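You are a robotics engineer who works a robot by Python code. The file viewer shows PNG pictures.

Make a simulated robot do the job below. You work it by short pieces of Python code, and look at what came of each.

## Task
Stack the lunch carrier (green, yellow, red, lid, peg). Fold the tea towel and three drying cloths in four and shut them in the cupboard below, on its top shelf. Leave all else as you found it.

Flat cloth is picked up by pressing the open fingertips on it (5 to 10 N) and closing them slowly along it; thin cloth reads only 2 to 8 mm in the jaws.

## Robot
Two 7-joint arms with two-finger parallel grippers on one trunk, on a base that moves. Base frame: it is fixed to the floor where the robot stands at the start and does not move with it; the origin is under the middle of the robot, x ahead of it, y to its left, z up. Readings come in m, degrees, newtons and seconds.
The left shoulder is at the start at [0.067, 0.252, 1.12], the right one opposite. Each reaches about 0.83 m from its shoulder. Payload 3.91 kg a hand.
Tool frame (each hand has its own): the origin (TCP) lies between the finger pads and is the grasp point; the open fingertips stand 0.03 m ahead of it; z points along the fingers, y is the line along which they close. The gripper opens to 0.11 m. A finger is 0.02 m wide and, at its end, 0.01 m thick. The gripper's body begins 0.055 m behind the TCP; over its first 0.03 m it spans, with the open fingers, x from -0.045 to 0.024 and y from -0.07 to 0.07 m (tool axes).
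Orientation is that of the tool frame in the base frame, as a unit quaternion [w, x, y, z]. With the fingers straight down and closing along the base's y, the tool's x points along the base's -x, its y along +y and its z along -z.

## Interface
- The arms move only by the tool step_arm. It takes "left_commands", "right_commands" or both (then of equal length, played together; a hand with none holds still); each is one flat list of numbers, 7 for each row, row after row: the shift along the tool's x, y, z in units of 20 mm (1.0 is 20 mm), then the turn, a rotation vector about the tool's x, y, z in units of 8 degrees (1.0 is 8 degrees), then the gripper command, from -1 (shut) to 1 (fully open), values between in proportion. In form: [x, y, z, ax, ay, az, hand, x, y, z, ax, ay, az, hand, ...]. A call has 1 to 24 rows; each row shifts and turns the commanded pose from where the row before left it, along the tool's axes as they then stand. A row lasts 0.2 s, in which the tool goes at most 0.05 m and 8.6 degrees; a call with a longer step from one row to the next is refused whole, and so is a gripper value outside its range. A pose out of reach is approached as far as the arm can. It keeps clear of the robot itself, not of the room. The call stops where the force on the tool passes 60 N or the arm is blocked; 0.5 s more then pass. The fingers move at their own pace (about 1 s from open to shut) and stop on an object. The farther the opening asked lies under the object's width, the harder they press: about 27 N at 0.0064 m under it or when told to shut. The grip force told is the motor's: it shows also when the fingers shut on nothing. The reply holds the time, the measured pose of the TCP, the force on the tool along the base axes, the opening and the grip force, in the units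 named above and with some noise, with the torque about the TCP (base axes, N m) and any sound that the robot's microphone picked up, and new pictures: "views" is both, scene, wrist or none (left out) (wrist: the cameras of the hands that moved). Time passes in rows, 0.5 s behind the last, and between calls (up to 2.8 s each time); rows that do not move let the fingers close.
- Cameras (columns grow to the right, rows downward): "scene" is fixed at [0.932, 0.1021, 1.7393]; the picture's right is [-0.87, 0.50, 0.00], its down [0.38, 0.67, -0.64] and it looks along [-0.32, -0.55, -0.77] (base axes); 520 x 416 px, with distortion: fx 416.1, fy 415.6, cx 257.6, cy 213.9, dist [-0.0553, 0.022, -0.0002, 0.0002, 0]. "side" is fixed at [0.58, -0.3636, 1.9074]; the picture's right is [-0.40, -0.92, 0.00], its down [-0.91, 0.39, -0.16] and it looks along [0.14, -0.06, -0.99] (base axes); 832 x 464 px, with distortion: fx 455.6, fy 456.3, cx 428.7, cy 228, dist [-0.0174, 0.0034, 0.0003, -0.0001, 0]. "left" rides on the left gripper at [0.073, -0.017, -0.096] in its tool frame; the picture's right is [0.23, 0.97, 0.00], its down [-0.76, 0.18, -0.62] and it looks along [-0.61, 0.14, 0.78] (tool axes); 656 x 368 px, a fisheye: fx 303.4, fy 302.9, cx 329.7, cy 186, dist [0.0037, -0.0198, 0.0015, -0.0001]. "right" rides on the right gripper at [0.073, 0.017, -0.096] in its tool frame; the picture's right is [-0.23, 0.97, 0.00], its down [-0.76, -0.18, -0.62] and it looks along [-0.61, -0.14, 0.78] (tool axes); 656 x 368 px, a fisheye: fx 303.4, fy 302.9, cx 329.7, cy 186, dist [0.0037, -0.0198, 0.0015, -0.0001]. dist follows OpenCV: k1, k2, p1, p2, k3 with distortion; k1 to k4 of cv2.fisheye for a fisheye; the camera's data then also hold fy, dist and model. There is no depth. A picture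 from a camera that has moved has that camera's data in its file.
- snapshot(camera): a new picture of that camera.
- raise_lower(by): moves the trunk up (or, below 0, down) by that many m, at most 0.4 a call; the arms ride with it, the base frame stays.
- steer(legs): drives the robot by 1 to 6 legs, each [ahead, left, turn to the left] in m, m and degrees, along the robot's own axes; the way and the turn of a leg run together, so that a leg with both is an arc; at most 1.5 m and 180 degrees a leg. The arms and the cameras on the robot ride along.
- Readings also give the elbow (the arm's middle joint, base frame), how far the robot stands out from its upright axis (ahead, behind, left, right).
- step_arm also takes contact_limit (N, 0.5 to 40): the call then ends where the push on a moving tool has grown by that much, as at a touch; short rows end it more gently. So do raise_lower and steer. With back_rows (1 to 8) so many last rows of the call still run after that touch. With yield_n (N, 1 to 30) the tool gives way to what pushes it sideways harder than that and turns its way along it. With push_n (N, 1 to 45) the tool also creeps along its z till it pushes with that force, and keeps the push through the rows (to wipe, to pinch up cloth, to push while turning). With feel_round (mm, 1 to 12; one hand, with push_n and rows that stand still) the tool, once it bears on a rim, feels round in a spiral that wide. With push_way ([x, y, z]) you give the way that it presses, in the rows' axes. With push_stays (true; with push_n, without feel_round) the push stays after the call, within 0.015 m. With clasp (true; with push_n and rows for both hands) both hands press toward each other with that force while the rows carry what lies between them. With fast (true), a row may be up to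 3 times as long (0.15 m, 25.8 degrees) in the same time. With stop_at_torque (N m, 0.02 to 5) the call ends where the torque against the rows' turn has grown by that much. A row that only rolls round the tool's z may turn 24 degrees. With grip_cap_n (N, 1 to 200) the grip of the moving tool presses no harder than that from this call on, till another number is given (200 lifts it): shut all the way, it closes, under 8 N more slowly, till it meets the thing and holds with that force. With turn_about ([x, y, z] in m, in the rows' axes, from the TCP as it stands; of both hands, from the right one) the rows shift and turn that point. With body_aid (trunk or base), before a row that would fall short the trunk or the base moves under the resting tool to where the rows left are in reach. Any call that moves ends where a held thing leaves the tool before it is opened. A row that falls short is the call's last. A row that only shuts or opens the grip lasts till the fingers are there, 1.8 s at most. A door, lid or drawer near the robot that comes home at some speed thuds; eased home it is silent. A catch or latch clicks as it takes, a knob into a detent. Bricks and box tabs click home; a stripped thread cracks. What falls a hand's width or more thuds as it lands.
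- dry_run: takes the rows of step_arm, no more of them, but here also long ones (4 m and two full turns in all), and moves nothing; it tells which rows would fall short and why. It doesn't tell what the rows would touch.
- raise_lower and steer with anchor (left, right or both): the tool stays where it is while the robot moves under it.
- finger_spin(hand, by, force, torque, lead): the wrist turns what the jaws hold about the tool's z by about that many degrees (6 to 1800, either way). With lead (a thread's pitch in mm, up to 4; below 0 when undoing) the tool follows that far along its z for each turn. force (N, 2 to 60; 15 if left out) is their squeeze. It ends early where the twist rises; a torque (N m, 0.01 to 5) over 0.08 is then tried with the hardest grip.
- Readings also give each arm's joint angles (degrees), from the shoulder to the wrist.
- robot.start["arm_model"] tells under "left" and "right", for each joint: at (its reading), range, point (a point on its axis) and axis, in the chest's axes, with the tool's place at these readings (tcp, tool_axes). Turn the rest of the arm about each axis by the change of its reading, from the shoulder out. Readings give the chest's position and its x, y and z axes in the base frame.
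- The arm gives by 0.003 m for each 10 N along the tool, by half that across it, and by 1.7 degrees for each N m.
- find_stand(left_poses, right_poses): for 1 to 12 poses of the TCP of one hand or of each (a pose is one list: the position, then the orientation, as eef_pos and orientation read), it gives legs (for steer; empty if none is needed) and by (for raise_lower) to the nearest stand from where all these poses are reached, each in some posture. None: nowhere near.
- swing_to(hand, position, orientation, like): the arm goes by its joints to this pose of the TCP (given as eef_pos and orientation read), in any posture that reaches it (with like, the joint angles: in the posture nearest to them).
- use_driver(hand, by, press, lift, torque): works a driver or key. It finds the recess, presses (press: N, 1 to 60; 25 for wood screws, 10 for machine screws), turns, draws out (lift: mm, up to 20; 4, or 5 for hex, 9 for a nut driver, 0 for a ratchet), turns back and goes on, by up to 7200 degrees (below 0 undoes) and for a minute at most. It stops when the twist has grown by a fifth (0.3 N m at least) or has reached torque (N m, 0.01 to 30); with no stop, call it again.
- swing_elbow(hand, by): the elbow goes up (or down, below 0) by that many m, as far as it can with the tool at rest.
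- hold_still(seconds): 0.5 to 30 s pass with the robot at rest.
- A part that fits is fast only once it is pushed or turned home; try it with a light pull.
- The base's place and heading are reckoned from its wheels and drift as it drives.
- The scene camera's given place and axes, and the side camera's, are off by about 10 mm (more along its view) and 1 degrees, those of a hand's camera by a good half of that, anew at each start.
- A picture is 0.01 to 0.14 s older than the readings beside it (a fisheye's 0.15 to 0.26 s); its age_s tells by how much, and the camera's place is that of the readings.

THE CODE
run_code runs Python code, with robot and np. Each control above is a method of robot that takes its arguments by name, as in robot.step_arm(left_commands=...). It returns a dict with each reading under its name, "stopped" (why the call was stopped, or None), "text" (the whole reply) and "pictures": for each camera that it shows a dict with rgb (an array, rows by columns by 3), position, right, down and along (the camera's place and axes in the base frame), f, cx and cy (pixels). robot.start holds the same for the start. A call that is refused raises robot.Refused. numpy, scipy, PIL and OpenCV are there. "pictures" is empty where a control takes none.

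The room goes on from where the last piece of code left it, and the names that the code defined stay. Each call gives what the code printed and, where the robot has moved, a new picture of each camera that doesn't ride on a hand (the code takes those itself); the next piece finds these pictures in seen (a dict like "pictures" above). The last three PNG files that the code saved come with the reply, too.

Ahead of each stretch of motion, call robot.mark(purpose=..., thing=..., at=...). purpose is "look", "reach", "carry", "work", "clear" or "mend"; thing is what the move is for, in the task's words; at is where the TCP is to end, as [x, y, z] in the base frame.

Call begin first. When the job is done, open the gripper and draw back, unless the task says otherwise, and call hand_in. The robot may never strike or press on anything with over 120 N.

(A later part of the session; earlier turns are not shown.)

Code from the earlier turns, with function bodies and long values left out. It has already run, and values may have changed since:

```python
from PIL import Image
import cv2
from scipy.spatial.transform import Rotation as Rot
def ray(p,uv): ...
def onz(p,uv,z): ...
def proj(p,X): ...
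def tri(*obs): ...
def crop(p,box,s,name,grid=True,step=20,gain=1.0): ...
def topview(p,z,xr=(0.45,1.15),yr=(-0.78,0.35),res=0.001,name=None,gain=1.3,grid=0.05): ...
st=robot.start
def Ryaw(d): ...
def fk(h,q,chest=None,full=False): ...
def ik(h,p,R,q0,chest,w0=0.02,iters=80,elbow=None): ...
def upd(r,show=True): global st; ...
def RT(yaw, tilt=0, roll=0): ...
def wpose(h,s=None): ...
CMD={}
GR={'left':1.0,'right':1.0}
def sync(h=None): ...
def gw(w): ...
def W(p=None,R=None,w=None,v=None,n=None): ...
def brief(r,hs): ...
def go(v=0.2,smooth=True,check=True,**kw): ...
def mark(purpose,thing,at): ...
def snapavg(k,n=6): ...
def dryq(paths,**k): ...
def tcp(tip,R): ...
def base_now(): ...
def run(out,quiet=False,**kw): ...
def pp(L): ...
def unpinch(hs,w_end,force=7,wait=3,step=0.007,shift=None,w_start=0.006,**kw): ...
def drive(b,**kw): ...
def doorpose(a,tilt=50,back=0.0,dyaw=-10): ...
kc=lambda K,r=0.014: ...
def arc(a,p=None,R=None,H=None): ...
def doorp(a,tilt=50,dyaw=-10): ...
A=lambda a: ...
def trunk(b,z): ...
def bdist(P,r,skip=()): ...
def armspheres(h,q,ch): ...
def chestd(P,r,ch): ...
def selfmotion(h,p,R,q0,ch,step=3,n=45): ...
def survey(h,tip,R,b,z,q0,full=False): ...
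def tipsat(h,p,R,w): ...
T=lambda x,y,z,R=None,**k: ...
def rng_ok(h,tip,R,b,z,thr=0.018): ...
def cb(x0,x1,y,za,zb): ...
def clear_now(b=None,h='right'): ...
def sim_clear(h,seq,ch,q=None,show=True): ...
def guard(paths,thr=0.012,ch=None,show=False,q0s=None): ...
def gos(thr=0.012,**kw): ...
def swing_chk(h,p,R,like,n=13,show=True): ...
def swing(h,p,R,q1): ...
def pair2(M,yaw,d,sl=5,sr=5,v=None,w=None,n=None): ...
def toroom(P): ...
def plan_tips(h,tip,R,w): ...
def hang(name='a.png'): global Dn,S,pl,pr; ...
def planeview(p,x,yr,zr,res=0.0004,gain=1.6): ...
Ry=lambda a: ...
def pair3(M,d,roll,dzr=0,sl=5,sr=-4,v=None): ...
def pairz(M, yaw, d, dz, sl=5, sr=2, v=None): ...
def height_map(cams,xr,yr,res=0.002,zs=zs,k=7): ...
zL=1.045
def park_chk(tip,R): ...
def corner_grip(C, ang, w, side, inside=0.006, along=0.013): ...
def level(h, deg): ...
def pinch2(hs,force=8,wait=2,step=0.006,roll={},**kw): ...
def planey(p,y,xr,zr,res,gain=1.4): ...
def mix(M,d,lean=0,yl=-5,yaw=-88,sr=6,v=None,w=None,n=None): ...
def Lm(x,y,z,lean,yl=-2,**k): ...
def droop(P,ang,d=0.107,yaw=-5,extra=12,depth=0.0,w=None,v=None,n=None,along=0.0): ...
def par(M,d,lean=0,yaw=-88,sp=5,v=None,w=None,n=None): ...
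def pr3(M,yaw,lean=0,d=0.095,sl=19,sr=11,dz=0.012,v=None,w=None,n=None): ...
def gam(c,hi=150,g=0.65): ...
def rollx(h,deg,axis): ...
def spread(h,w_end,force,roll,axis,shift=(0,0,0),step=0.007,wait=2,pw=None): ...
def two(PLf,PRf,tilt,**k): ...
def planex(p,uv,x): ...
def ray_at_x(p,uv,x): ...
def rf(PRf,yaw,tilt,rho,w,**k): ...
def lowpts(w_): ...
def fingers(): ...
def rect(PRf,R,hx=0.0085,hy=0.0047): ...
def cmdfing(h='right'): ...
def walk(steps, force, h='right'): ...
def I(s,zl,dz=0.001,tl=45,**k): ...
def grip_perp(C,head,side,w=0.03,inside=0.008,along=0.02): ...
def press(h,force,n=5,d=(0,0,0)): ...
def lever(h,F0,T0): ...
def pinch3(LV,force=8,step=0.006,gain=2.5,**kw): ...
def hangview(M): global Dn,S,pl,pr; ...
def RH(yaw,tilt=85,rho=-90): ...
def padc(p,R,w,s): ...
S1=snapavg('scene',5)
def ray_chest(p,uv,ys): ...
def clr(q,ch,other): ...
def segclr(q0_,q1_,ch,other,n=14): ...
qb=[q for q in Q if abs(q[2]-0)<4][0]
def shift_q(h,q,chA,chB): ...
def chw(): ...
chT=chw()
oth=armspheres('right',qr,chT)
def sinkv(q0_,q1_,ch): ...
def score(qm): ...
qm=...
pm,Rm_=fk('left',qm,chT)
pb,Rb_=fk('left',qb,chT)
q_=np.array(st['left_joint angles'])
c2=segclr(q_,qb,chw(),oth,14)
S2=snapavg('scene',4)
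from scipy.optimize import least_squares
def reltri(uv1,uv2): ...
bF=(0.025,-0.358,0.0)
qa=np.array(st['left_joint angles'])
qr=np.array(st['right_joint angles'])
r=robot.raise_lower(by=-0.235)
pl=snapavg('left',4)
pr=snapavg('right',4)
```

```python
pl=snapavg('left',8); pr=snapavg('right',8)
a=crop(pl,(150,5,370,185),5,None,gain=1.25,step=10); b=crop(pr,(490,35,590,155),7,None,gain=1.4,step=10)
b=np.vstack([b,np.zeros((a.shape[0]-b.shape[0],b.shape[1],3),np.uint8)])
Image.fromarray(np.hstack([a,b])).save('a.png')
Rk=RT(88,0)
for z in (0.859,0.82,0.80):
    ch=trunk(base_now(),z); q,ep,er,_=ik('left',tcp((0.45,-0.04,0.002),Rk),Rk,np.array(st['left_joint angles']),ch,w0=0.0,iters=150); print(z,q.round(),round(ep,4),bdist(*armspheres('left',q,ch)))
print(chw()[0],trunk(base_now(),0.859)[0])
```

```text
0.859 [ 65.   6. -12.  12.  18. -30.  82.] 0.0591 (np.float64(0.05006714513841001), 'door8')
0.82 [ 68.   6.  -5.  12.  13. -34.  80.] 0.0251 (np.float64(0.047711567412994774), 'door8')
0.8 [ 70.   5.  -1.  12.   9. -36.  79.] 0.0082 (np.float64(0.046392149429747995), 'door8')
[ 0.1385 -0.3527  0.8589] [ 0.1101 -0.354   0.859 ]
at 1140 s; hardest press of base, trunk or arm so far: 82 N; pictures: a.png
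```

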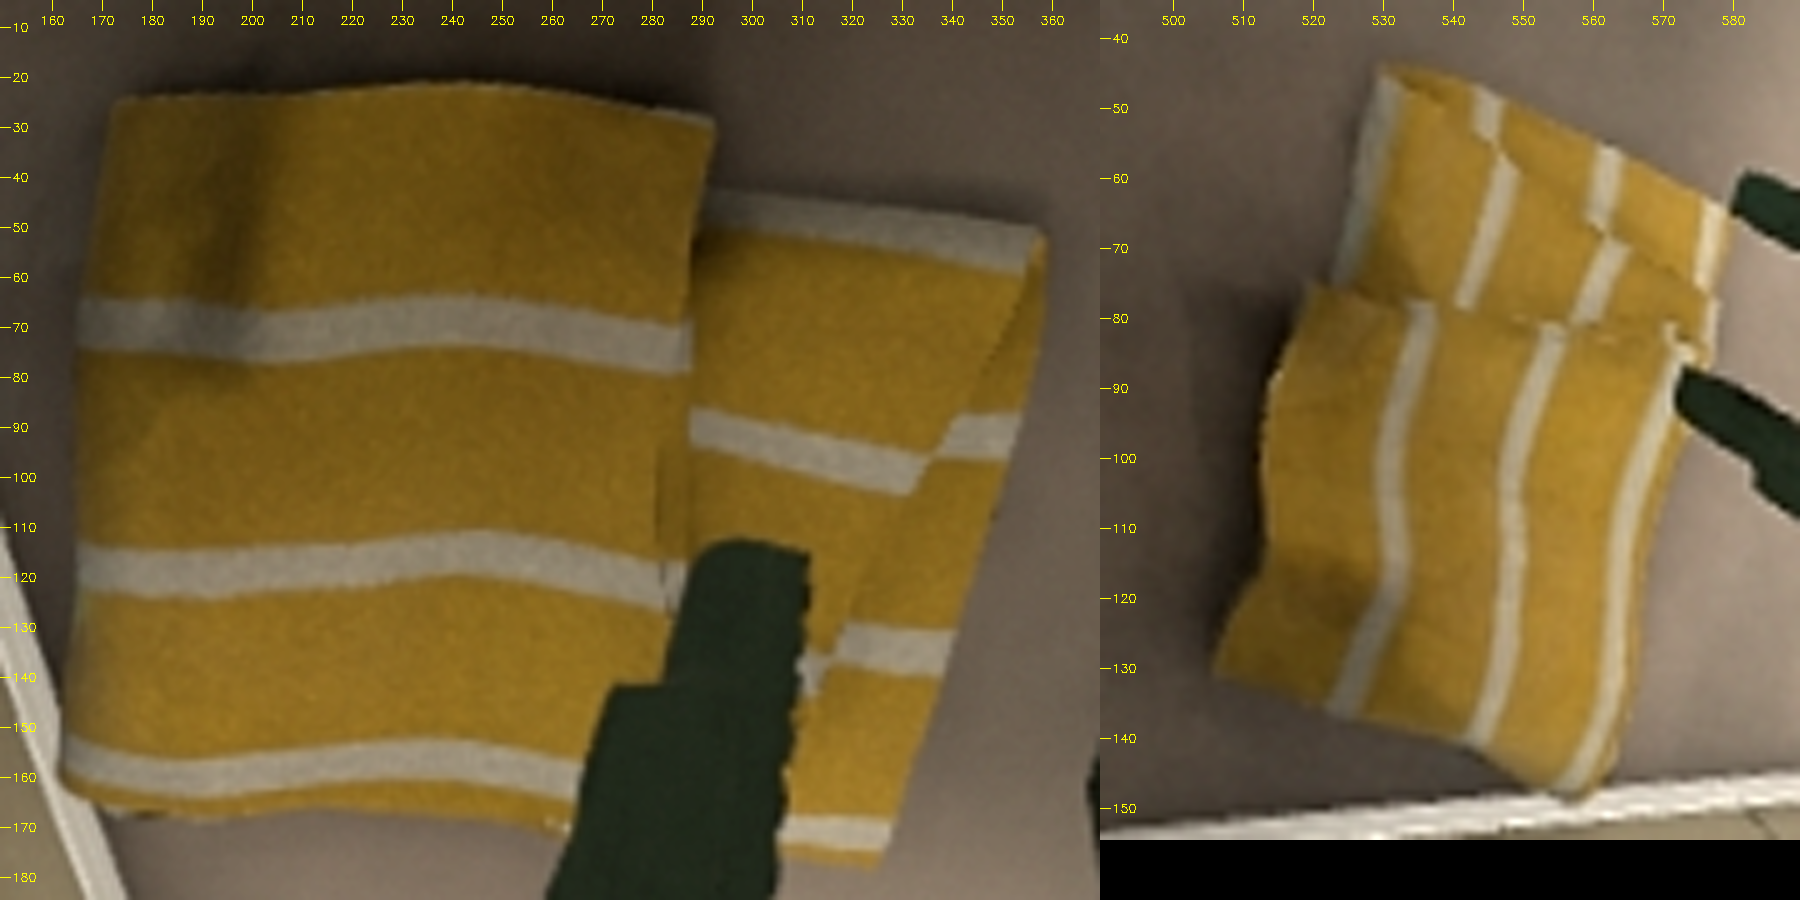

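```python
for nm,a_,b_ in (('top hem s1',(287.5,74.5),(535.5,77.5)),('top hem s2',(282,121.5),(554,82)),('2nd hem s1',(334.5,100),(547.5,57.5)),('2nd hem s2',(309,140),(563.5,69.5)),('bottom s1',(352.5,91.5),(545,46.5)),('bottom s2',(340,134.5),(562.5,55.5)),('top corner',(292.5,28),(519.5,75)),('far s1',(165,69),(524,136.5))):
    X,e=tri((pl,np.array(a_)),(pr,np.array(b_))); print(nm,X.round(4),e)
cp,cR=chw()
for dz,dx in ((-0.05,0.008),(-0.07,0.011),(-0.09,0.014)):
    ch=(cp+[dx,0,dz],cR@Rot.from_euler('y',-dz*45,degrees=True).as_matrix())
    q,ep,er,_=ik('left',tcp((0.45,-0.04,0.002),Rk),Rk,np.array(st['left_joint angles']),ch,w0=0.0,iters=150); print(dz,q.round(),round(ep,4),bdist(*armspheres('left',q,ch)))
print(st['trunk travel left (down, up)'],np.degrees(np.arcsin(cR[0,2])))
print(dryq({'right':[W(wpose('right')[0]+[0.0,0.03,0.10],wpose('right')[1])]})); print(guard({'right':[W(wpose('right')[0]+[0.0,0.03,0.10],wpose('right')[1])]},None,ch=chw(),show=True))
```

```text
top hem s1 [ 0.4382 -0.0638 -0.0137] [0.0048, 0.0048]
top hem s2 [ 0.444  -0.0141 -0.0173] [0.0046, 0.0046]
2nd hem s1 [ 0.3964 -0.0474 -0.0037] [0.0068, 0.0068]
2nd hem s2 [ 0.4164  0.0003 -0.0102] [0.0047, 0.0047]
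bottom s1 [ 0.3797 -0.0548 -0.0062] [0.0051, 0.0051]
bottom s2 [ 0.3883 -0.0161  0.0019] [0.0061, 0.0061]
top corner [ 0.4331 -0.1087 -0.0011] [0.0049, 0.0049]
far s1 [ 0.5516 -0.0737 -0.0046] [0.002, 0.002]
-0.05 [ 69.   5.  -1.   9.  10. -32.  78.] 0.0022 (np.float64(0.046022640243856064), 'door8')
-0.07 [ 57.   5.   1.  37.   7. -47.  81.] 0.0 (np.float64(0.04481423364182968), 'door8')
-0.09 [ 53.   5.   1.  49.   7. -54.  82.] 0.0 (np.float64(0.04419034244512231), 'door8')
[-0.114, 0.401] 44.148209166703786
every row is in reach
   right 0 [ 0.397 -0.372  0.429] min 0.053 tleg10 [  35  -20  -29  111  -23 -113   10] elbow [ 0.13 -0.48  0.54] err 0.000
(np.float64(0.05325949659390704), 'right0tleg10')
at 1140 s; hardest press of base, trunk or arm so far: 82 N; pictures: scene, side
```

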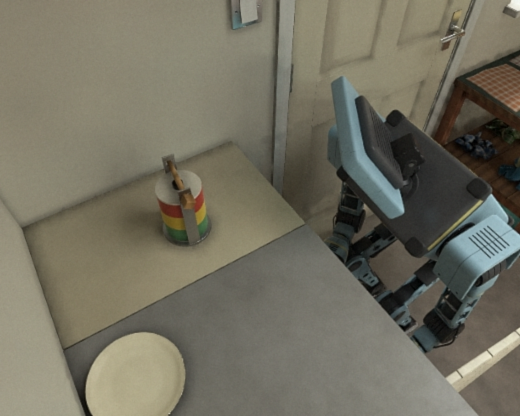

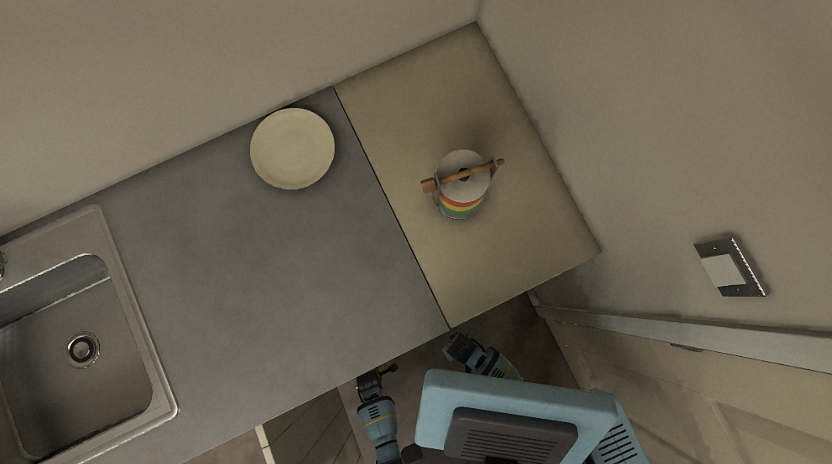

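```python
plA=pl
Rk=RT(86,0)
PLf=[T(0.422,-0.038,0.128,Rk,w=0.044)]; PRf=[W(wpose('right')[0]+[0.0,0.0,0.085],wpose('right')[1])]
print(guard({'left':PLf,'right':PRf},None,ch=chw(),show=True)); print(dryq({'left':PLf,'right':PRf}))
mark('mend','yellow drying cloth (fallen on the floor)',(0.422,-0.038,0.078))
r=go(left=PLf,right=PRf,v=0.12); assert 'leant' not in r['text'] and not r['stopped']
plB=snapavg('left',4)
r=robot.raise_lower(by=-0.08); upd(r,False); sync(); brief(r,['left','right']); print(r['stopped'],chw()[0],st['stands out'])
pl=snapavg('left',6); pr=snapavg('right',4)
Image.fromarray(np.vstack([gam(crop(plB,(0,0,656,300),2,None,step=50),hi=200,g=0.75),gam(crop(pl,(0,0,656,300),2,None,step=50),hi=200,g=0.75)])).save('a.png')
Image.fromarray(np.hstack([topview(p_,0.004,(0.34,0.60),(-0.14,0.07),0.0004,None,gain=1.5) for p_ in (plA,plB,pl)])).save('b.png')
```

```text
left 0 [ 0.422 -0.038  0.158] min 0.040 door8 [ 41   6   1  66   7 -63  81] elbow [ 0.16 -0.06  0.51] err 0.000
   right 0 [ 0.397 -0.402  0.414] min 0.054 tleg10 [  40   -6  -33  113   -8 -115   22] elbow [ 0.15 -0.55  0.51] err 0.000
(np.float64(0.03971026837535524), 'left0door8')
every row is in reach
left pos [ 0.4226 -0.0382  0.1576] z [ 0.01 -0.   -1.  ] y [-1.    0.07 -0.01] w 0.0435 gf 0.1 F [0.6, -0.5, -0.1] T [0.05, 0.08, 0.0] q [ 41   6   1  66   7 -62  81] elbow [0.1591, -0.046, 0.513]
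right pos [ 0.3975 -0.4022  0.4139] z [-0.05 -0.01 -1.  ] y [-0.15  0.99 -0.01] w 0.0167 gf 0.0 F [-0.1, -0.9, -0.3] T [0.12, 0.0, 0.02] q [  40   -6  -33  113   -7 -115   22] elbow [0.152, -0.534, 0.5151]
  > left joints allow a turn about the tool's z of: [340.0, -120.0]
  > right joints allow a turn about the tool's z of: [0.0, -280.0]
  > hardest press of base, trunk or arm so far: 82 N
  > stops so far: 2
left pos [ 0.4215 -0.0383  0.1505] z [ 0. -0. -1.] y [-1.    0.07 -0.  ] w 0.0435 gf 0.0 F [0.4, -0.5, -0.3] T [0.06, 0.05, 0.01] q [ 41   6   1  66   7 -62  81] elbow [0.1579, -0.0449, 0.506]
right pos [ 0.3965 -0.4022  0.407 ] z [-0.05 -0.01 -1.  ] y [-0.15  0.99 -0.01] w 0.0167 gf 0.0 F [0.0, -0.9, -0.3] T [0.12, 0.0, 0.02] q [  39   -7  -33  114   -8 -115   21] elbow [0.1501, -0.5319, 0.5078]
  > right hand out of reach, approached as far as the arm can: row 1 (row 1: the arm would meet the robot's body; short by 0.073 m and 0.0 degrees)
  > hardest press of base, trunk or arm so far: 82 N
  > stops so far: 2
None [ 0.1406 -0.3527  0.8518] [0.48, 0.32, 0.36, 0.31]
at 1143 s; hardest press of base, trunk or arm so far: 82 N; pictures: scene, side, a.png, b.png
```

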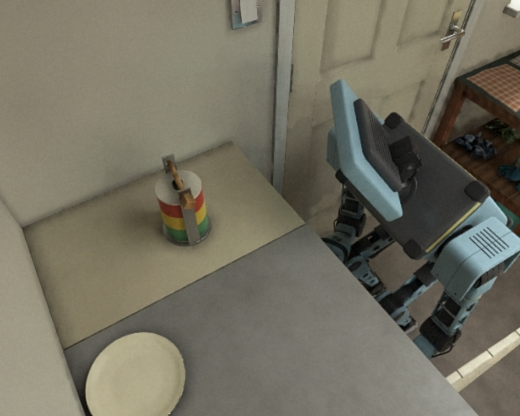

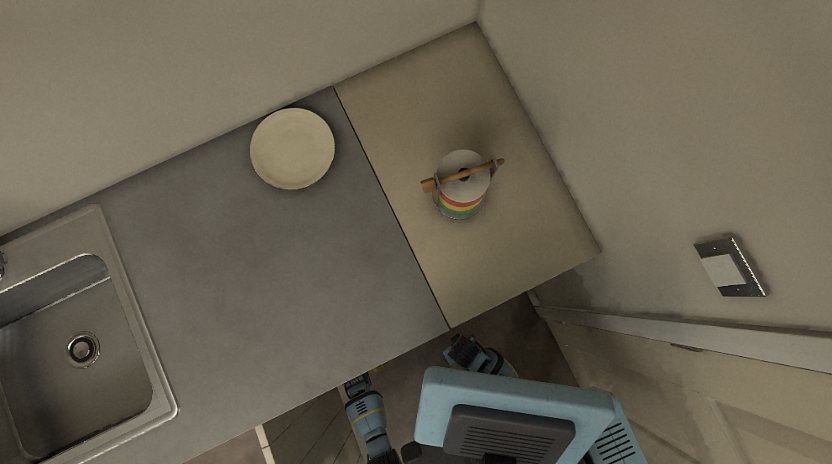

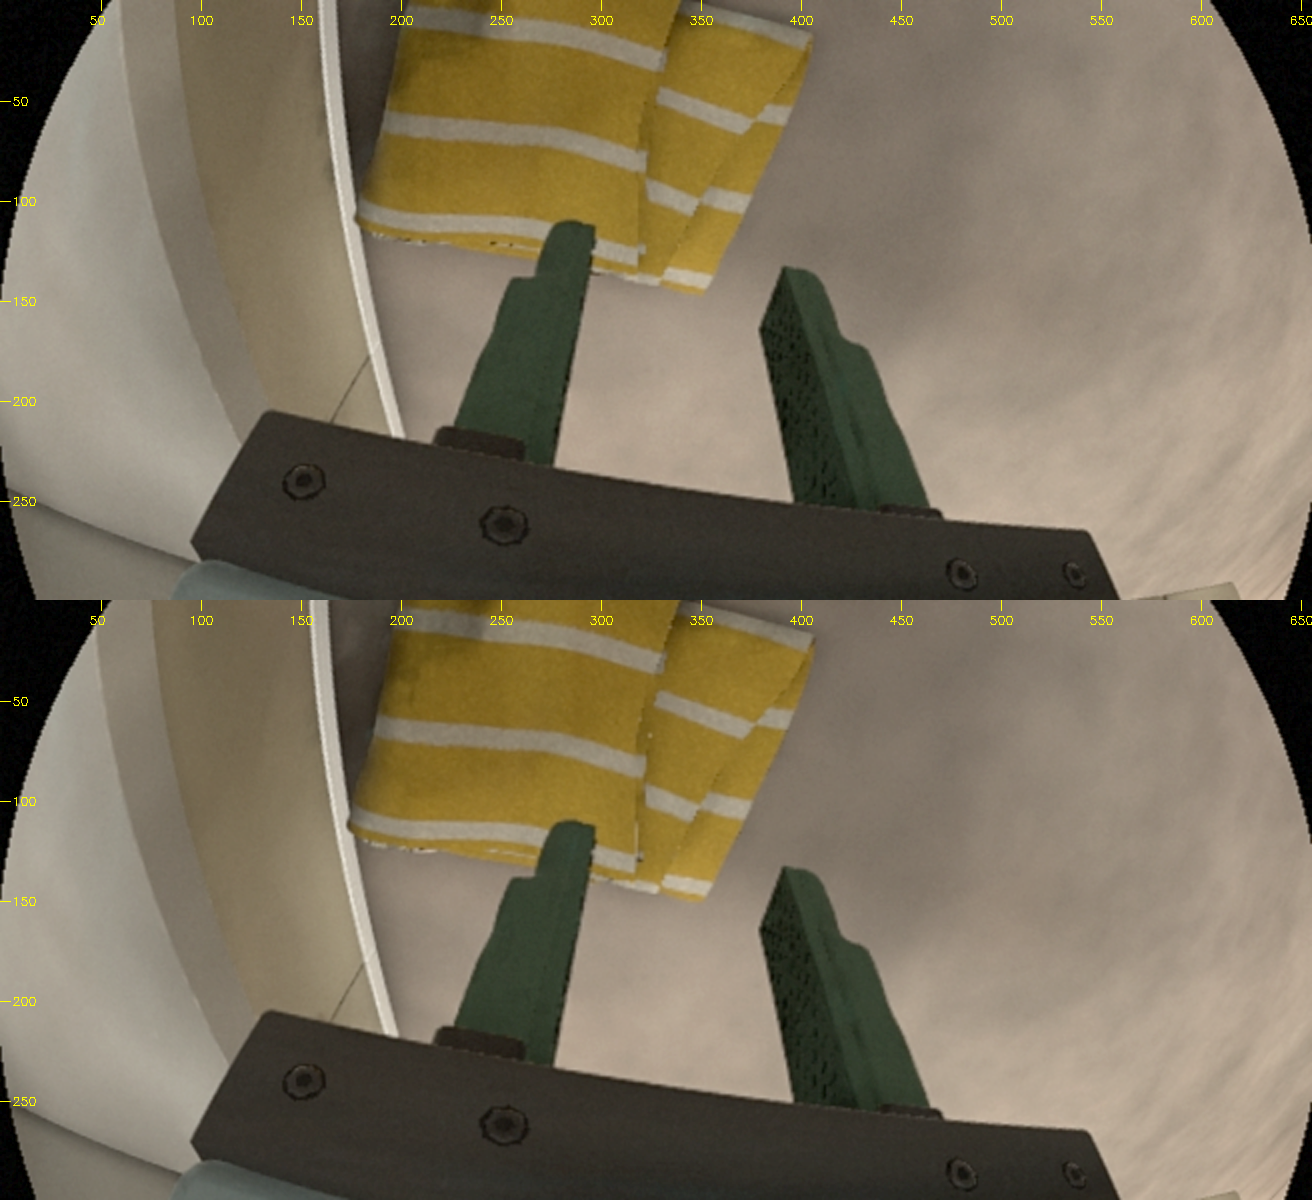

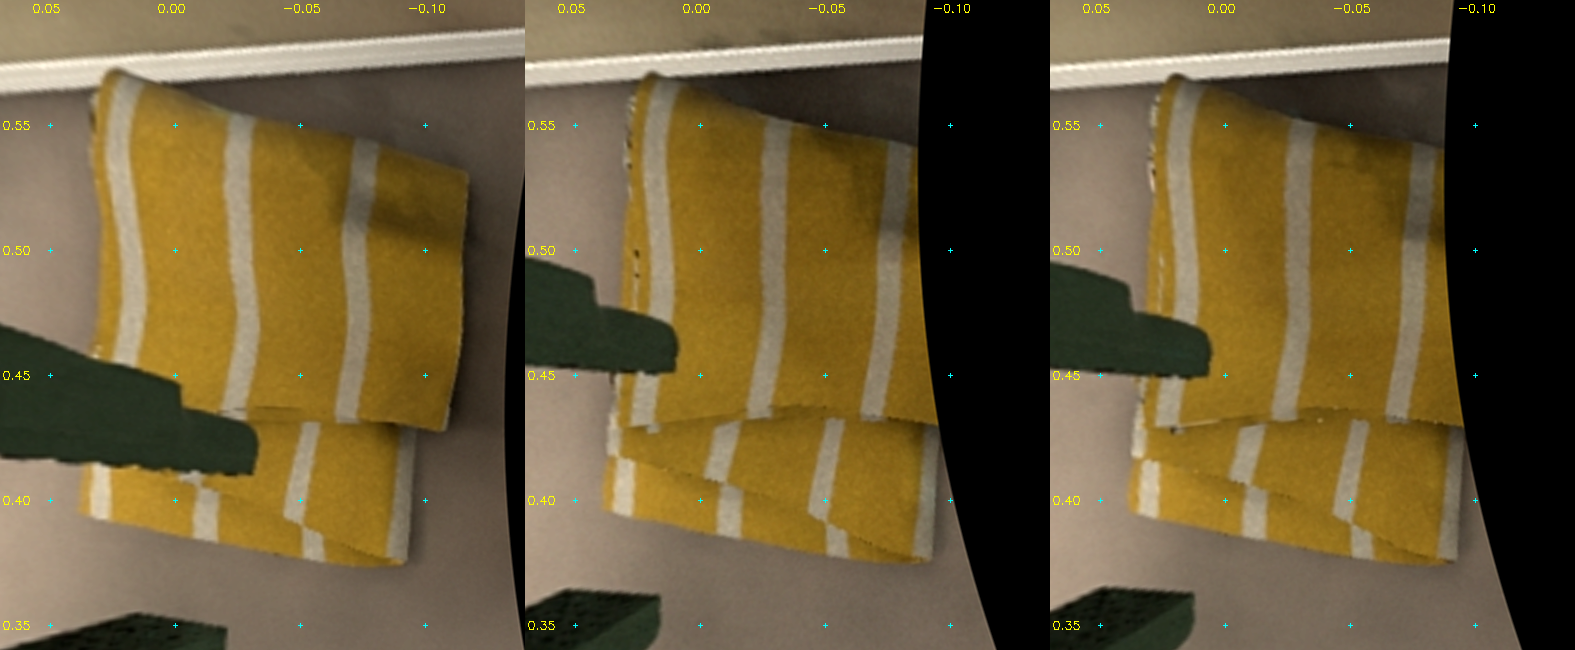

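```python
for yy,yaw in ((-0.52,5),(-0.56,0)):
    PRf=[T(0.40,yy,0.385,RT(yaw,15))]
    print(guard({'right':PRf},None,ch=chw(),show=True)); print(dryq({'right':PRf}))
# cupboard bottom board: front edge lines seen by the left camera
from scipy.optimize import least_squares
def ray_at_room_x(p,uv,xr=0.02):
    d=ray(p,np.array(uv,float)); o=np.array(p['position']); n=Ryaw(2.2)@np.array([1,0,0.]); t=((np.array([0.5,-0.14,0])-o)@n+xr)/(d@n); return (o+d*t).round(3)
for p_,uvs in ((plB,((60,5),(88,5),(75,100),(101,100))),(pl,((48,5),(75,5),(64,100),(90,100)))):
    for uv in uvs: print(uv,[ray_at_room_x(p_,uv,x) for x in (0.01,0.02,0.03)])
```

```text
right 0 [ 0.392 -0.521  0.414] min 0.050 wall4 [ 25  10 -23 132  -4 -96  19] elbow [ 0.07 -0.65  0.52] err 0.000
(np.float64(0.050451795795643295), 'right0wall4')
every row is in reach
   right 0 [ 0.392 -0.56   0.414] min 0.039 wall4 [ 23  12 -16 134   0 -95  20] elbow [ 0.06 -0.66  0.52] err 0.000
(np.float64(0.039440403151591974), 'right0wall4')
every row is in reach
(60, 5) [array([ 0.509, -0.108,  0.192]), array([ 0.519, -0.107,  0.183]), array([ 0.529, -0.107,  0.174])]
(88, 5) [array([ 0.509, -0.105,  0.179]), array([ 0.519, -0.104,  0.169]), array([ 0.529, -0.104,  0.158])]
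(75, 100) [array([ 0.508, -0.078,  0.191]), array([ 0.517, -0.074,  0.182]), array([ 0.527, -0.07 ,  0.173])]
(101, 100) [array([ 0.507, -0.072,  0.179]), array([ 0.517, -0.067,  0.169]), array([ 0.527, -0.062,  0.158])]
(48, 5) [array([ 0.509, -0.109,  0.188]), array([ 0.519, -0.109,  0.18 ]), array([ 0.529, -0.109,  0.172])]
(75, 5) [array([ 0.509, -0.106,  0.177]), array([ 0.519, -0.105,  0.167]), array([ 0.529, -0.105,  0.158])]
(64, 100) [array([ 0.508, -0.08 ,  0.187]), array([ 0.518, -0.076,  0.179]), array([ 0.527, -0.072,  0.171])]
(90, 100) [array([ 0.507, -0.074,  0.176]), array([ 0.517, -0.07 ,  0.166]), array([ 0.527, -0.065,  0.157])]
at 1143 s; hardest press of base, trunk or arm so far: 82 N; pictures: scene, side
```

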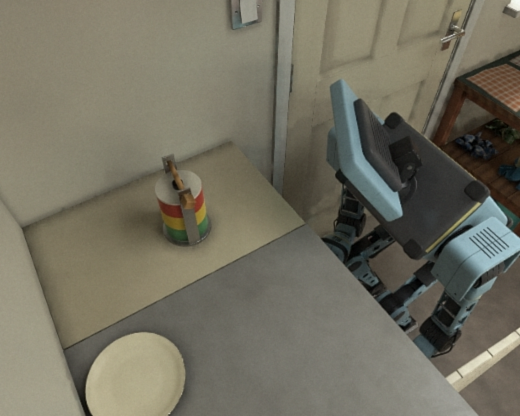

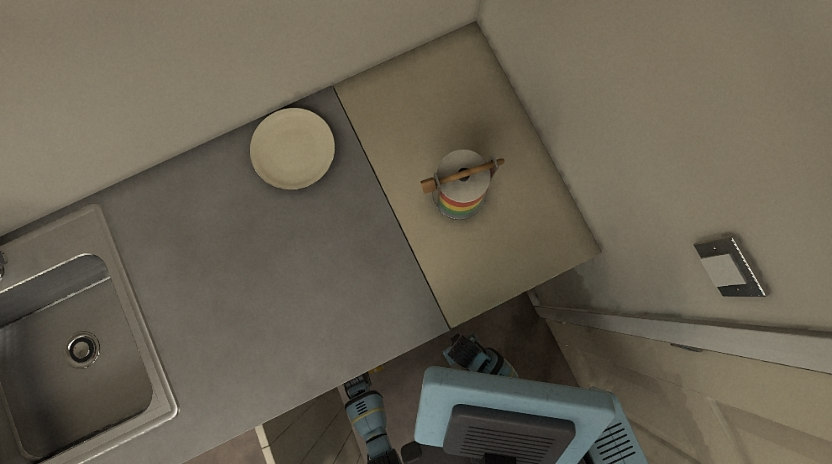

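```python
PRf=[T(0.425,-0.525,0.385,RT(5,15))]
print(guard({'right':PRf},0.03,ch=chw(),show=True))
mark('mend','yellow drying cloth (fallen on the floor)',PRf[0]['p'])
r=go(right=PRf,v=0.15); assert 'leant' not in r['text'] and not r['stopped']
print('right clearance',bdist(*armspheres('right',np.array(st['right_joint angles']),chw())))
mark('mend','yellow drying cloth (fallen on the floor)',(0.422,-0.038,0.078))
r=robot.raise_lower(by=-0.075); upd(r,False); sync(); brief(r,['left','right']); print(r['stopped'],chw()[0],st['stands out'])
pl=snapavg('left',6); pr=snapavg('right',4)
Image.fromarray(gam(crop(pl,(0,0,656,300),2,None,step=50),hi=200,g=0.75)).save('a.png')
Image.fromarray(np.hstack([topview(p_,0.004,(0.34,0.60),(-0.14,0.07),0.0004,None,gain=1.5) for p_ in (plA,plB,pl)])).save('b.png')
```

```text
right 0 [ 0.417 -0.526  0.414] min 0.055 wall4 [ 29   9 -20 129  -2 -97  18] elbow [ 0.1  -0.65  0.51] err 0.000
(np.float64(0.05497533273424754), 'right0wall4')
right pos [ 0.4171 -0.526   0.4127] z [ 0.26  0.03 -0.97] y [-0.09  1.    0.  ] w 0.0167 gf 0.1 F [-0.8, -1.3, -1.4] T [0.18, -0.14, 0.06] q [ 29   9 -20 130  -2 -98  17] elbow [0.0941, -0.6281, 0.5121]
  > right joints allow a turn about the tool's z of: [40.0, -290.0]
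  > hardest press of base, trunk or arm so far: 82 N
  > stops so far: 2
right clearance (np.float64(0.05721322337724677), 'wall4')
left pos [ 0.4221 -0.0381  0.076 ] z [ 0. -0. -1.] y [-1.    0.07 -0.  ] w 0.0435 gf 0.0 F [1.0, -0.4, -0.3] T [0.05, 0.14, 0.01] q [ 42  -2  14  70   0 -63  72] elbow [0.1638, -0.0852, 0.4289]
right pos [ 0.4171 -0.5261  0.3382] z [ 0.26  0.03 -0.97] y [-0.09  1.    0.  ] w 0.0167 gf 0.0 F [-1.0, -1.2, -1.6] T [0.16, -0.17, 0.06] q [ 27   5 -18 132  -5 -96  12] elbow [0.0841, -0.6057, 0.4421]
  > hardest press of base, trunk or arm so far: 82 N
  > stops so far: 2
None [ 0.1622 -0.3525  0.778 ] [0.5, 0.31, 0.36, 0.33]
at 1146 s; hardest press of base, trunk or arm so far: 82 N; pictures: scene, side, a.png, b.png
```

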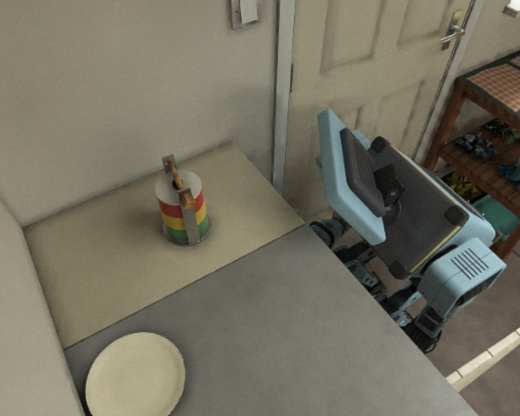

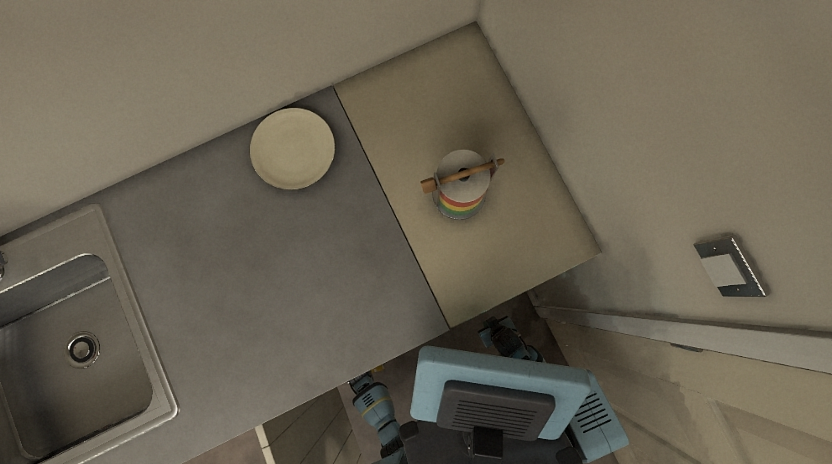

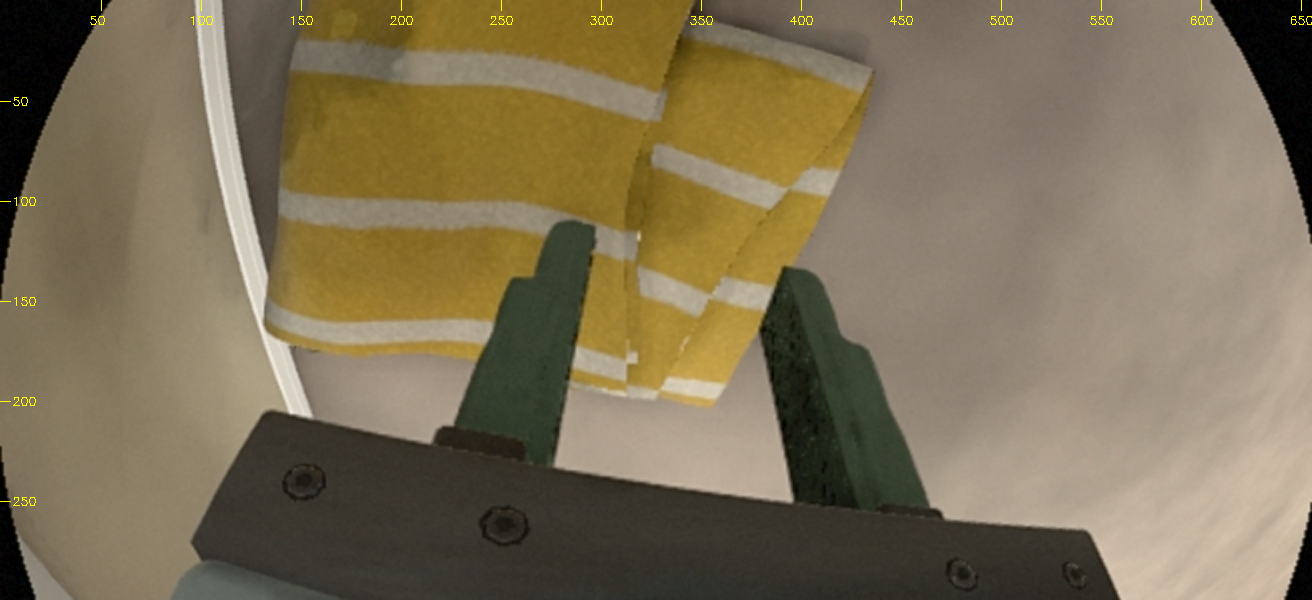

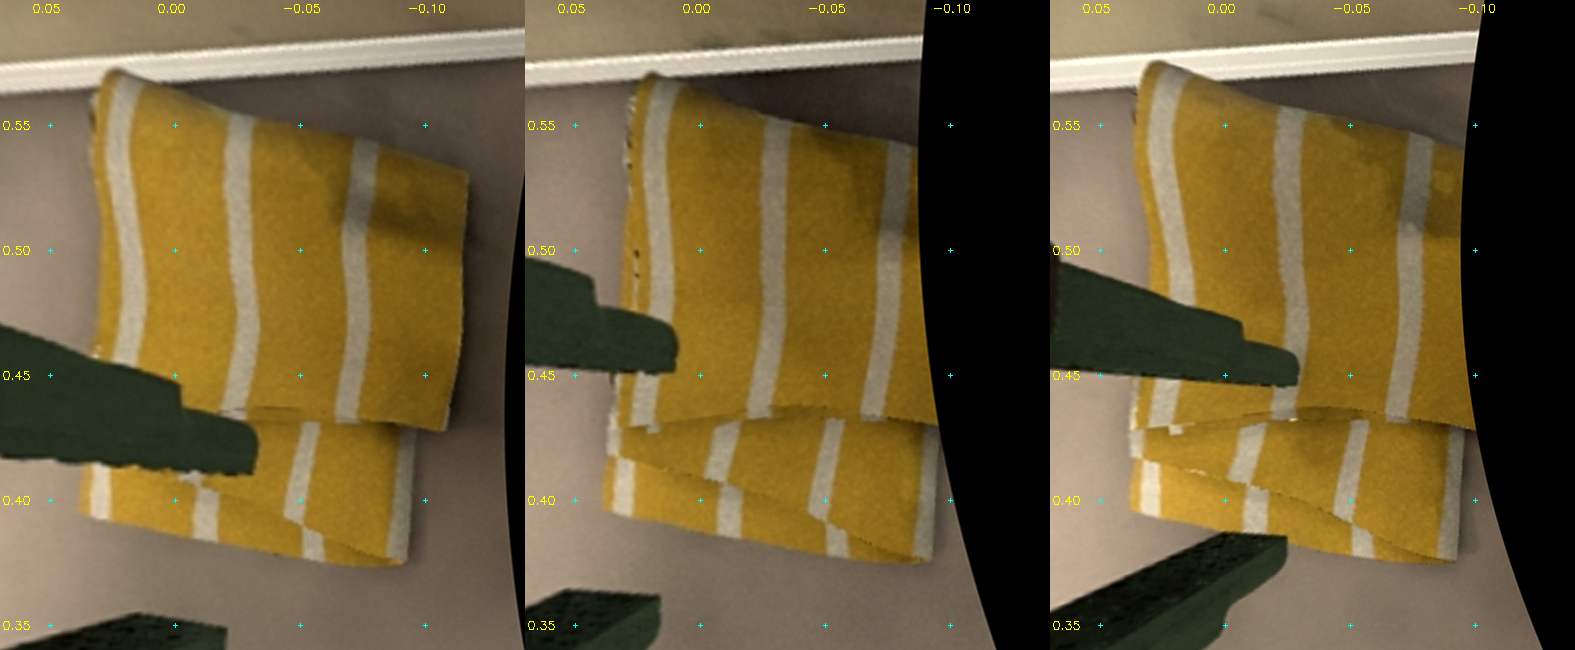

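```python
def stripe_y(p_,x,y0,z=0.0,hw=0.016):
    ys=np.arange(y0-hw,y0+hw,0.0003); uv=proj(p_,np.stack([np.full_like(ys,x),ys,np.full_like(ys,z)],1)).astype(np.float32)
    c=cv2.remap(p_['rgb'],uv[None,:,0],uv[None,:,1],cv2.INTER_LINEAR)[0].astype(float); b=c[:,2]/(c[:,0]+1); b=np.clip(b-0.55,0,None)
    return (ys*b).sum()/max(b.sum(),1e-6),b.sum()
for nm,y0s,xs in (('top s1',-0.072,(0.438,0.445,0.455,0.465,0.475,0.49,0.505,0.52)),('top s2',-0.027,(0.44,0.47,0.48,0.49,0.505,0.52,0.54)),('2nd s1',-0.052,(0.40,0.41,0.42,0.427)),('2nd s2',-0.008,(0.412,0.42,0.426)),('bot s2',-0.012,(0.392,0.40))):
    out=[]
    for x in xs:
        ya,_=stripe_y(plB,x,y0s); yb,_=stripe_y(pl,x,y0s); yc,_=stripe_y(plA,x,y0s)
        M=[];v=[]
        for p_,y in ((plA,yc),(plB,ya),(pl,yb)):
            c=p_['position']; M.append([1,-(c[1]-y)/c[2]]); v.append(y)
        s=np.linalg.lstsq(np.array(M),np.array(v),rcond=None)[0]; out.append((x,round(s[0],3),round(s[1],3)))
    print(nm,[(a,float(b),float(c)) for a,b,c in out])
crop(pl,(250,10,440,215),6,'a.png',gain=1.3,step=10);
```

```text
top s1 [(0.438, -0.069, 0.006), (0.445, -0.071, 0.008), (0.455, -0.072, 0.007), (0.465, -0.074, 0.008), (0.475, -0.076, 0.012), (0.49, -0.077, 0.02), (0.505, -0.079, 0.028), (0.52, -0.081, 0.029)]
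top s2 [(0.44, -0.025, 0.006), (0.47, -0.03, 0.005), (0.48, -0.032, 0.01), (0.49, -0.033, 0.015), (0.505, -0.035, 0.021), (0.52, -0.036, 0.025), (0.54, -0.039, 0.031)]
2nd s1 [(0.4, -0.047, 0.002), (0.41, -0.049, 0.002), (0.42, -0.051, 0.002), (0.427, -0.052, 0.0)]
2nd s2 [(0.412, -0.005, -0.001), (0.42, -0.008, 0.0), (0.426, -0.01, 0.002)]
bot s2 [(0.392, -0.011, 0.002), (0.4, -0.011, 0.0)]
at 1146 s; hardest press of base, trunk or arm so far: 82 N; pictures: a.png
```

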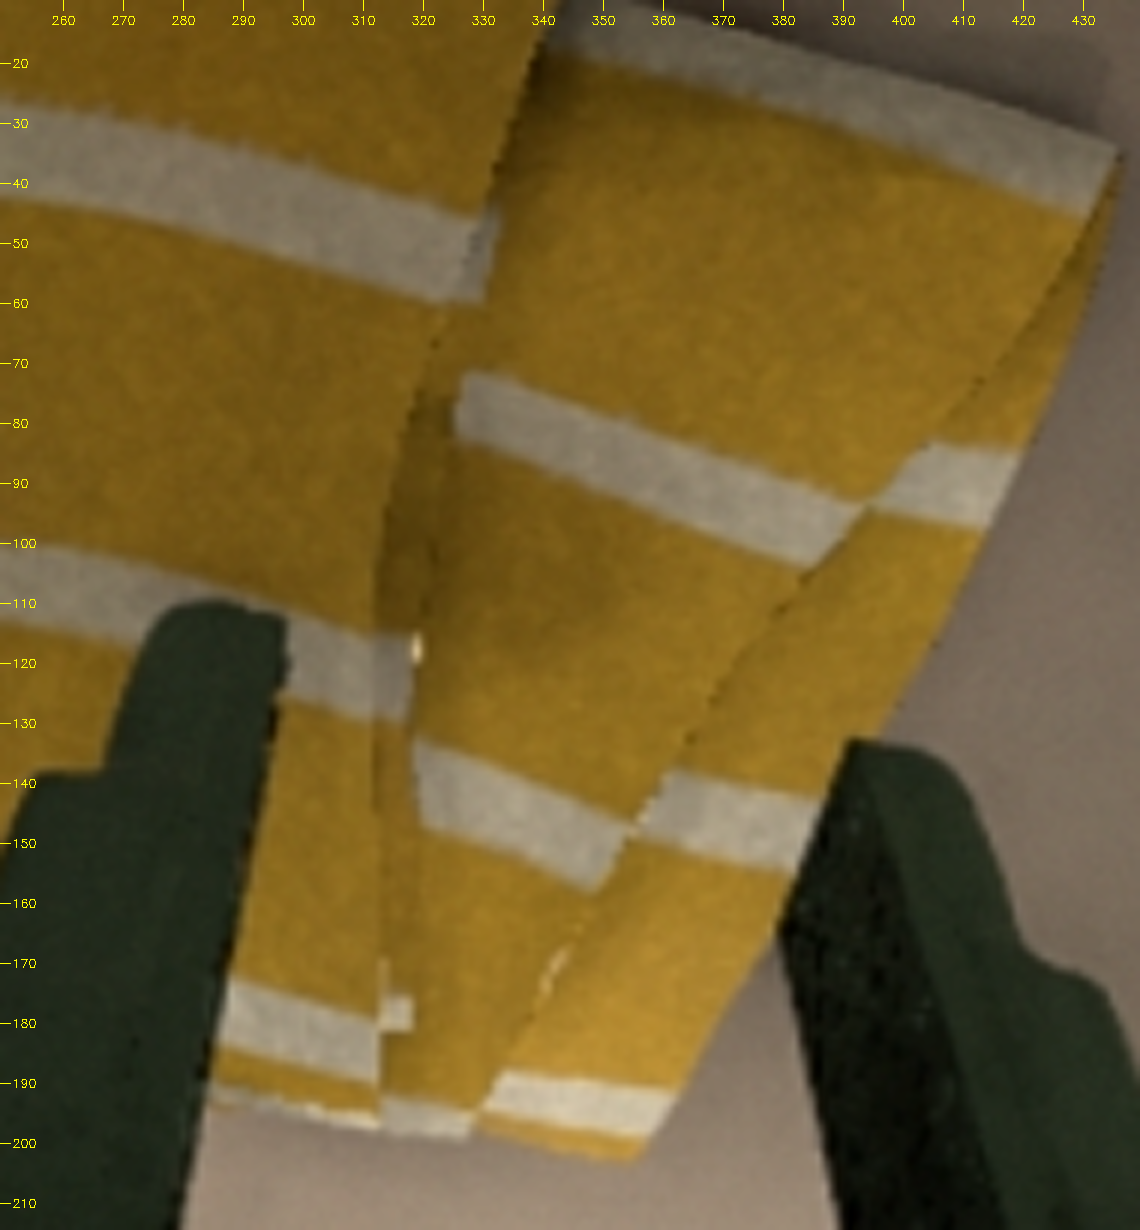

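```python
mark('mend','yellow drying cloth (fallen on the floor)',(0.446,-0.040,0.034))
PLf=[T(0.436,-0.04,0.024,Rk),T(0.446,-0.040,0.011,Rk,v=0.05)]
print(guard({'left':PLf},0.02,ch=chw(),show=True))
r=go(left=PLf,v=0.08); assert 'leant' not in r['text'] and not r['stopped']
lv=press('left',5,n=6); sync('left')
pl=snapavg('left',3); crop(pl,(200,20,460,240),5,'a.png',gain=1.4,step=10);
```

```text
left 0 [ 0.436 -0.04   0.054] min 0.048 door10 [ 46  -1  14  60  -1 -59  72] elbow [ 0.2  -0.1   0.43] err 0.000
   left 1 [ 0.446 -0.04   0.041] min 0.050 door10 [ 50   0  14  52  -1 -55  73] elbow [ 0.22 -0.09  0.43] err 0.000
(np.float64(0.048367416819794465), 'left0door10')
left pos [ 0.4467 -0.0401  0.0413] z [ 0.  0. -1.] y [-1.    0.07 -0.  ] w 0.0435 gf 0.1 F [0.6, -0.5, -0.4] T [0.06, 0.1, 0.0] q [ 50   0  14  52  -1 -54  72] elbow [0.215, -0.076, 0.4321]
  > left joints allow a turn about the tool's z of: [300.0, -170.0]
  > hardest press of base, trunk or arm so far: 82 N
  > stops so far: 2
left pos [ 0.4461 -0.04    0.0347] z [ 0.01 -0.   -1.  ] y [-1.    0.07 -0.01] w 0.0435 gf 0.0 F [0.2, 0.3, 2.7] T [0.03, 0.04, 0.03] q [ 51   0  14  49  -1 -52  72] elbow [0.2209, -0.0739, 0.433]
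  > left_mean force: [0.26, -0.21, 1.07]
  > right_mean force: [-1.03, -1.26, -1.44]
  > left joints allow a turn about the tool's z of: [290.0, -150.0]
  > hardest press of base, trunk or arm so far: 82 N
  > stops so far: 2
left dF [-0.4  0.8  3.1] dT [-0.03 -0.06  0.03] lever along +y -0.0250 of 0.0267 tip z 0.0047
at 1149 s; hardest press of base, trunk or arm so far: 82 N; pictures: scene, side, a.png
```

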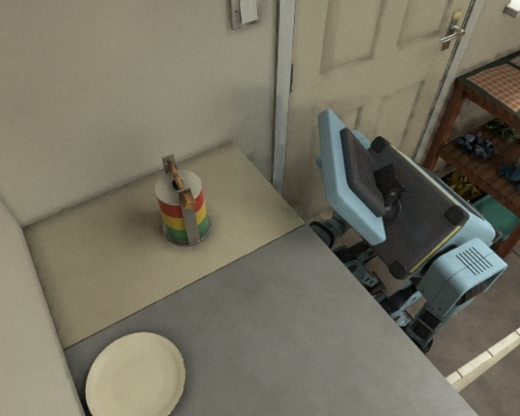

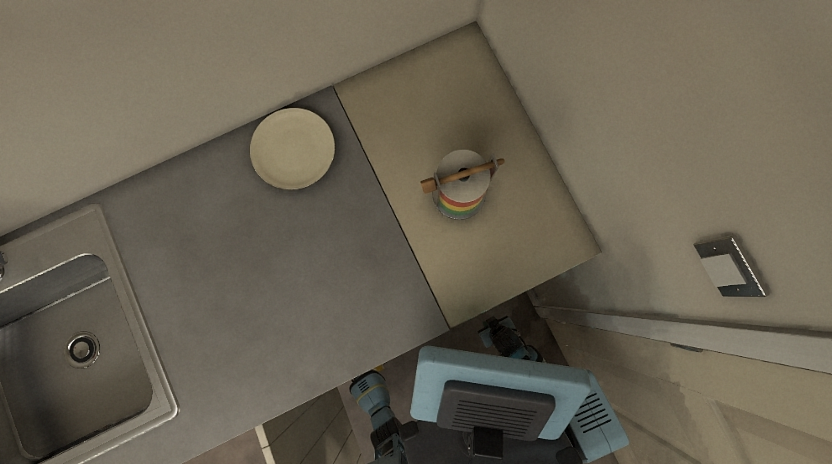

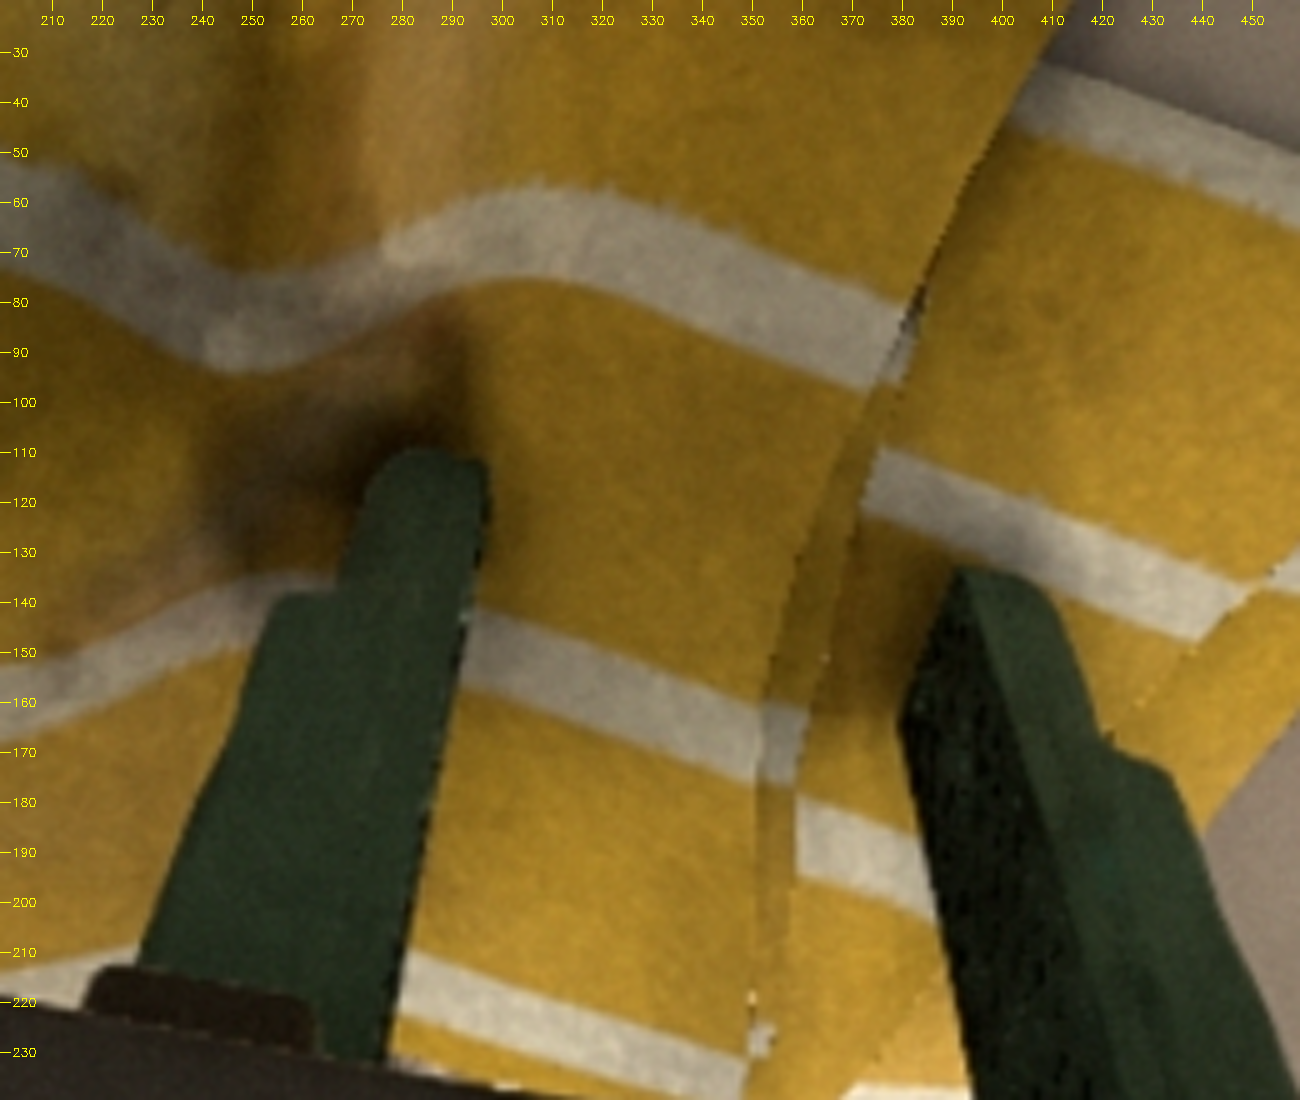

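```python
p,R=CMD['left']; g=GR['left']; a=np.cross([0,0,1.],R[:,1]); a/=np.linalg.norm(a)
dR=Rot.from_rotvec(a*np.radians(2.0)).as_matrix(); piv=p+R@np.array([0,-0.024,0.03]); p2=piv+dR@(p-piv); R2=dR@R
L=[(p,R,g),(p2,R2,g),(p2,R2,g)]; n=9
for k in range(1,n+1): L.append((p2+np.array([-0.012*k/n,0,0]),R2,gw(0.044*(1-k/n)) if k<n else -1.0))
L.append(L[-1])
r=run({'left':L},push_n=5,push_way=list(map(float,R.T@[0,0,-1.]))); sync('left')
pl=snapavg('left',3); crop(pl,(180,0,500,240),4,'a.png',gain=1.4,step=20);
```

```text
left pos [ 0.4359 -0.0401  0.0335] z [ 0.05 -0.   -1.  ] y [-1.    0.07 -0.05] w 0.0106 gf 25.2 F [3.0, 0.0, 5.8] T [0.14, -0.03, 0.02] q [ 48   0  14  52   0 -50  71] elbow [0.2028, -0.0771, 0.4311]
  > left joints allow a turn about the tool's z of: [340.0, -180.0]
  > hardest press of base, trunk or arm so far: 82 N
  > stops so far: 2
at 1151 s; hardest press of base, trunk or arm so far: 82 N; pictures: scene, side, a.png
```

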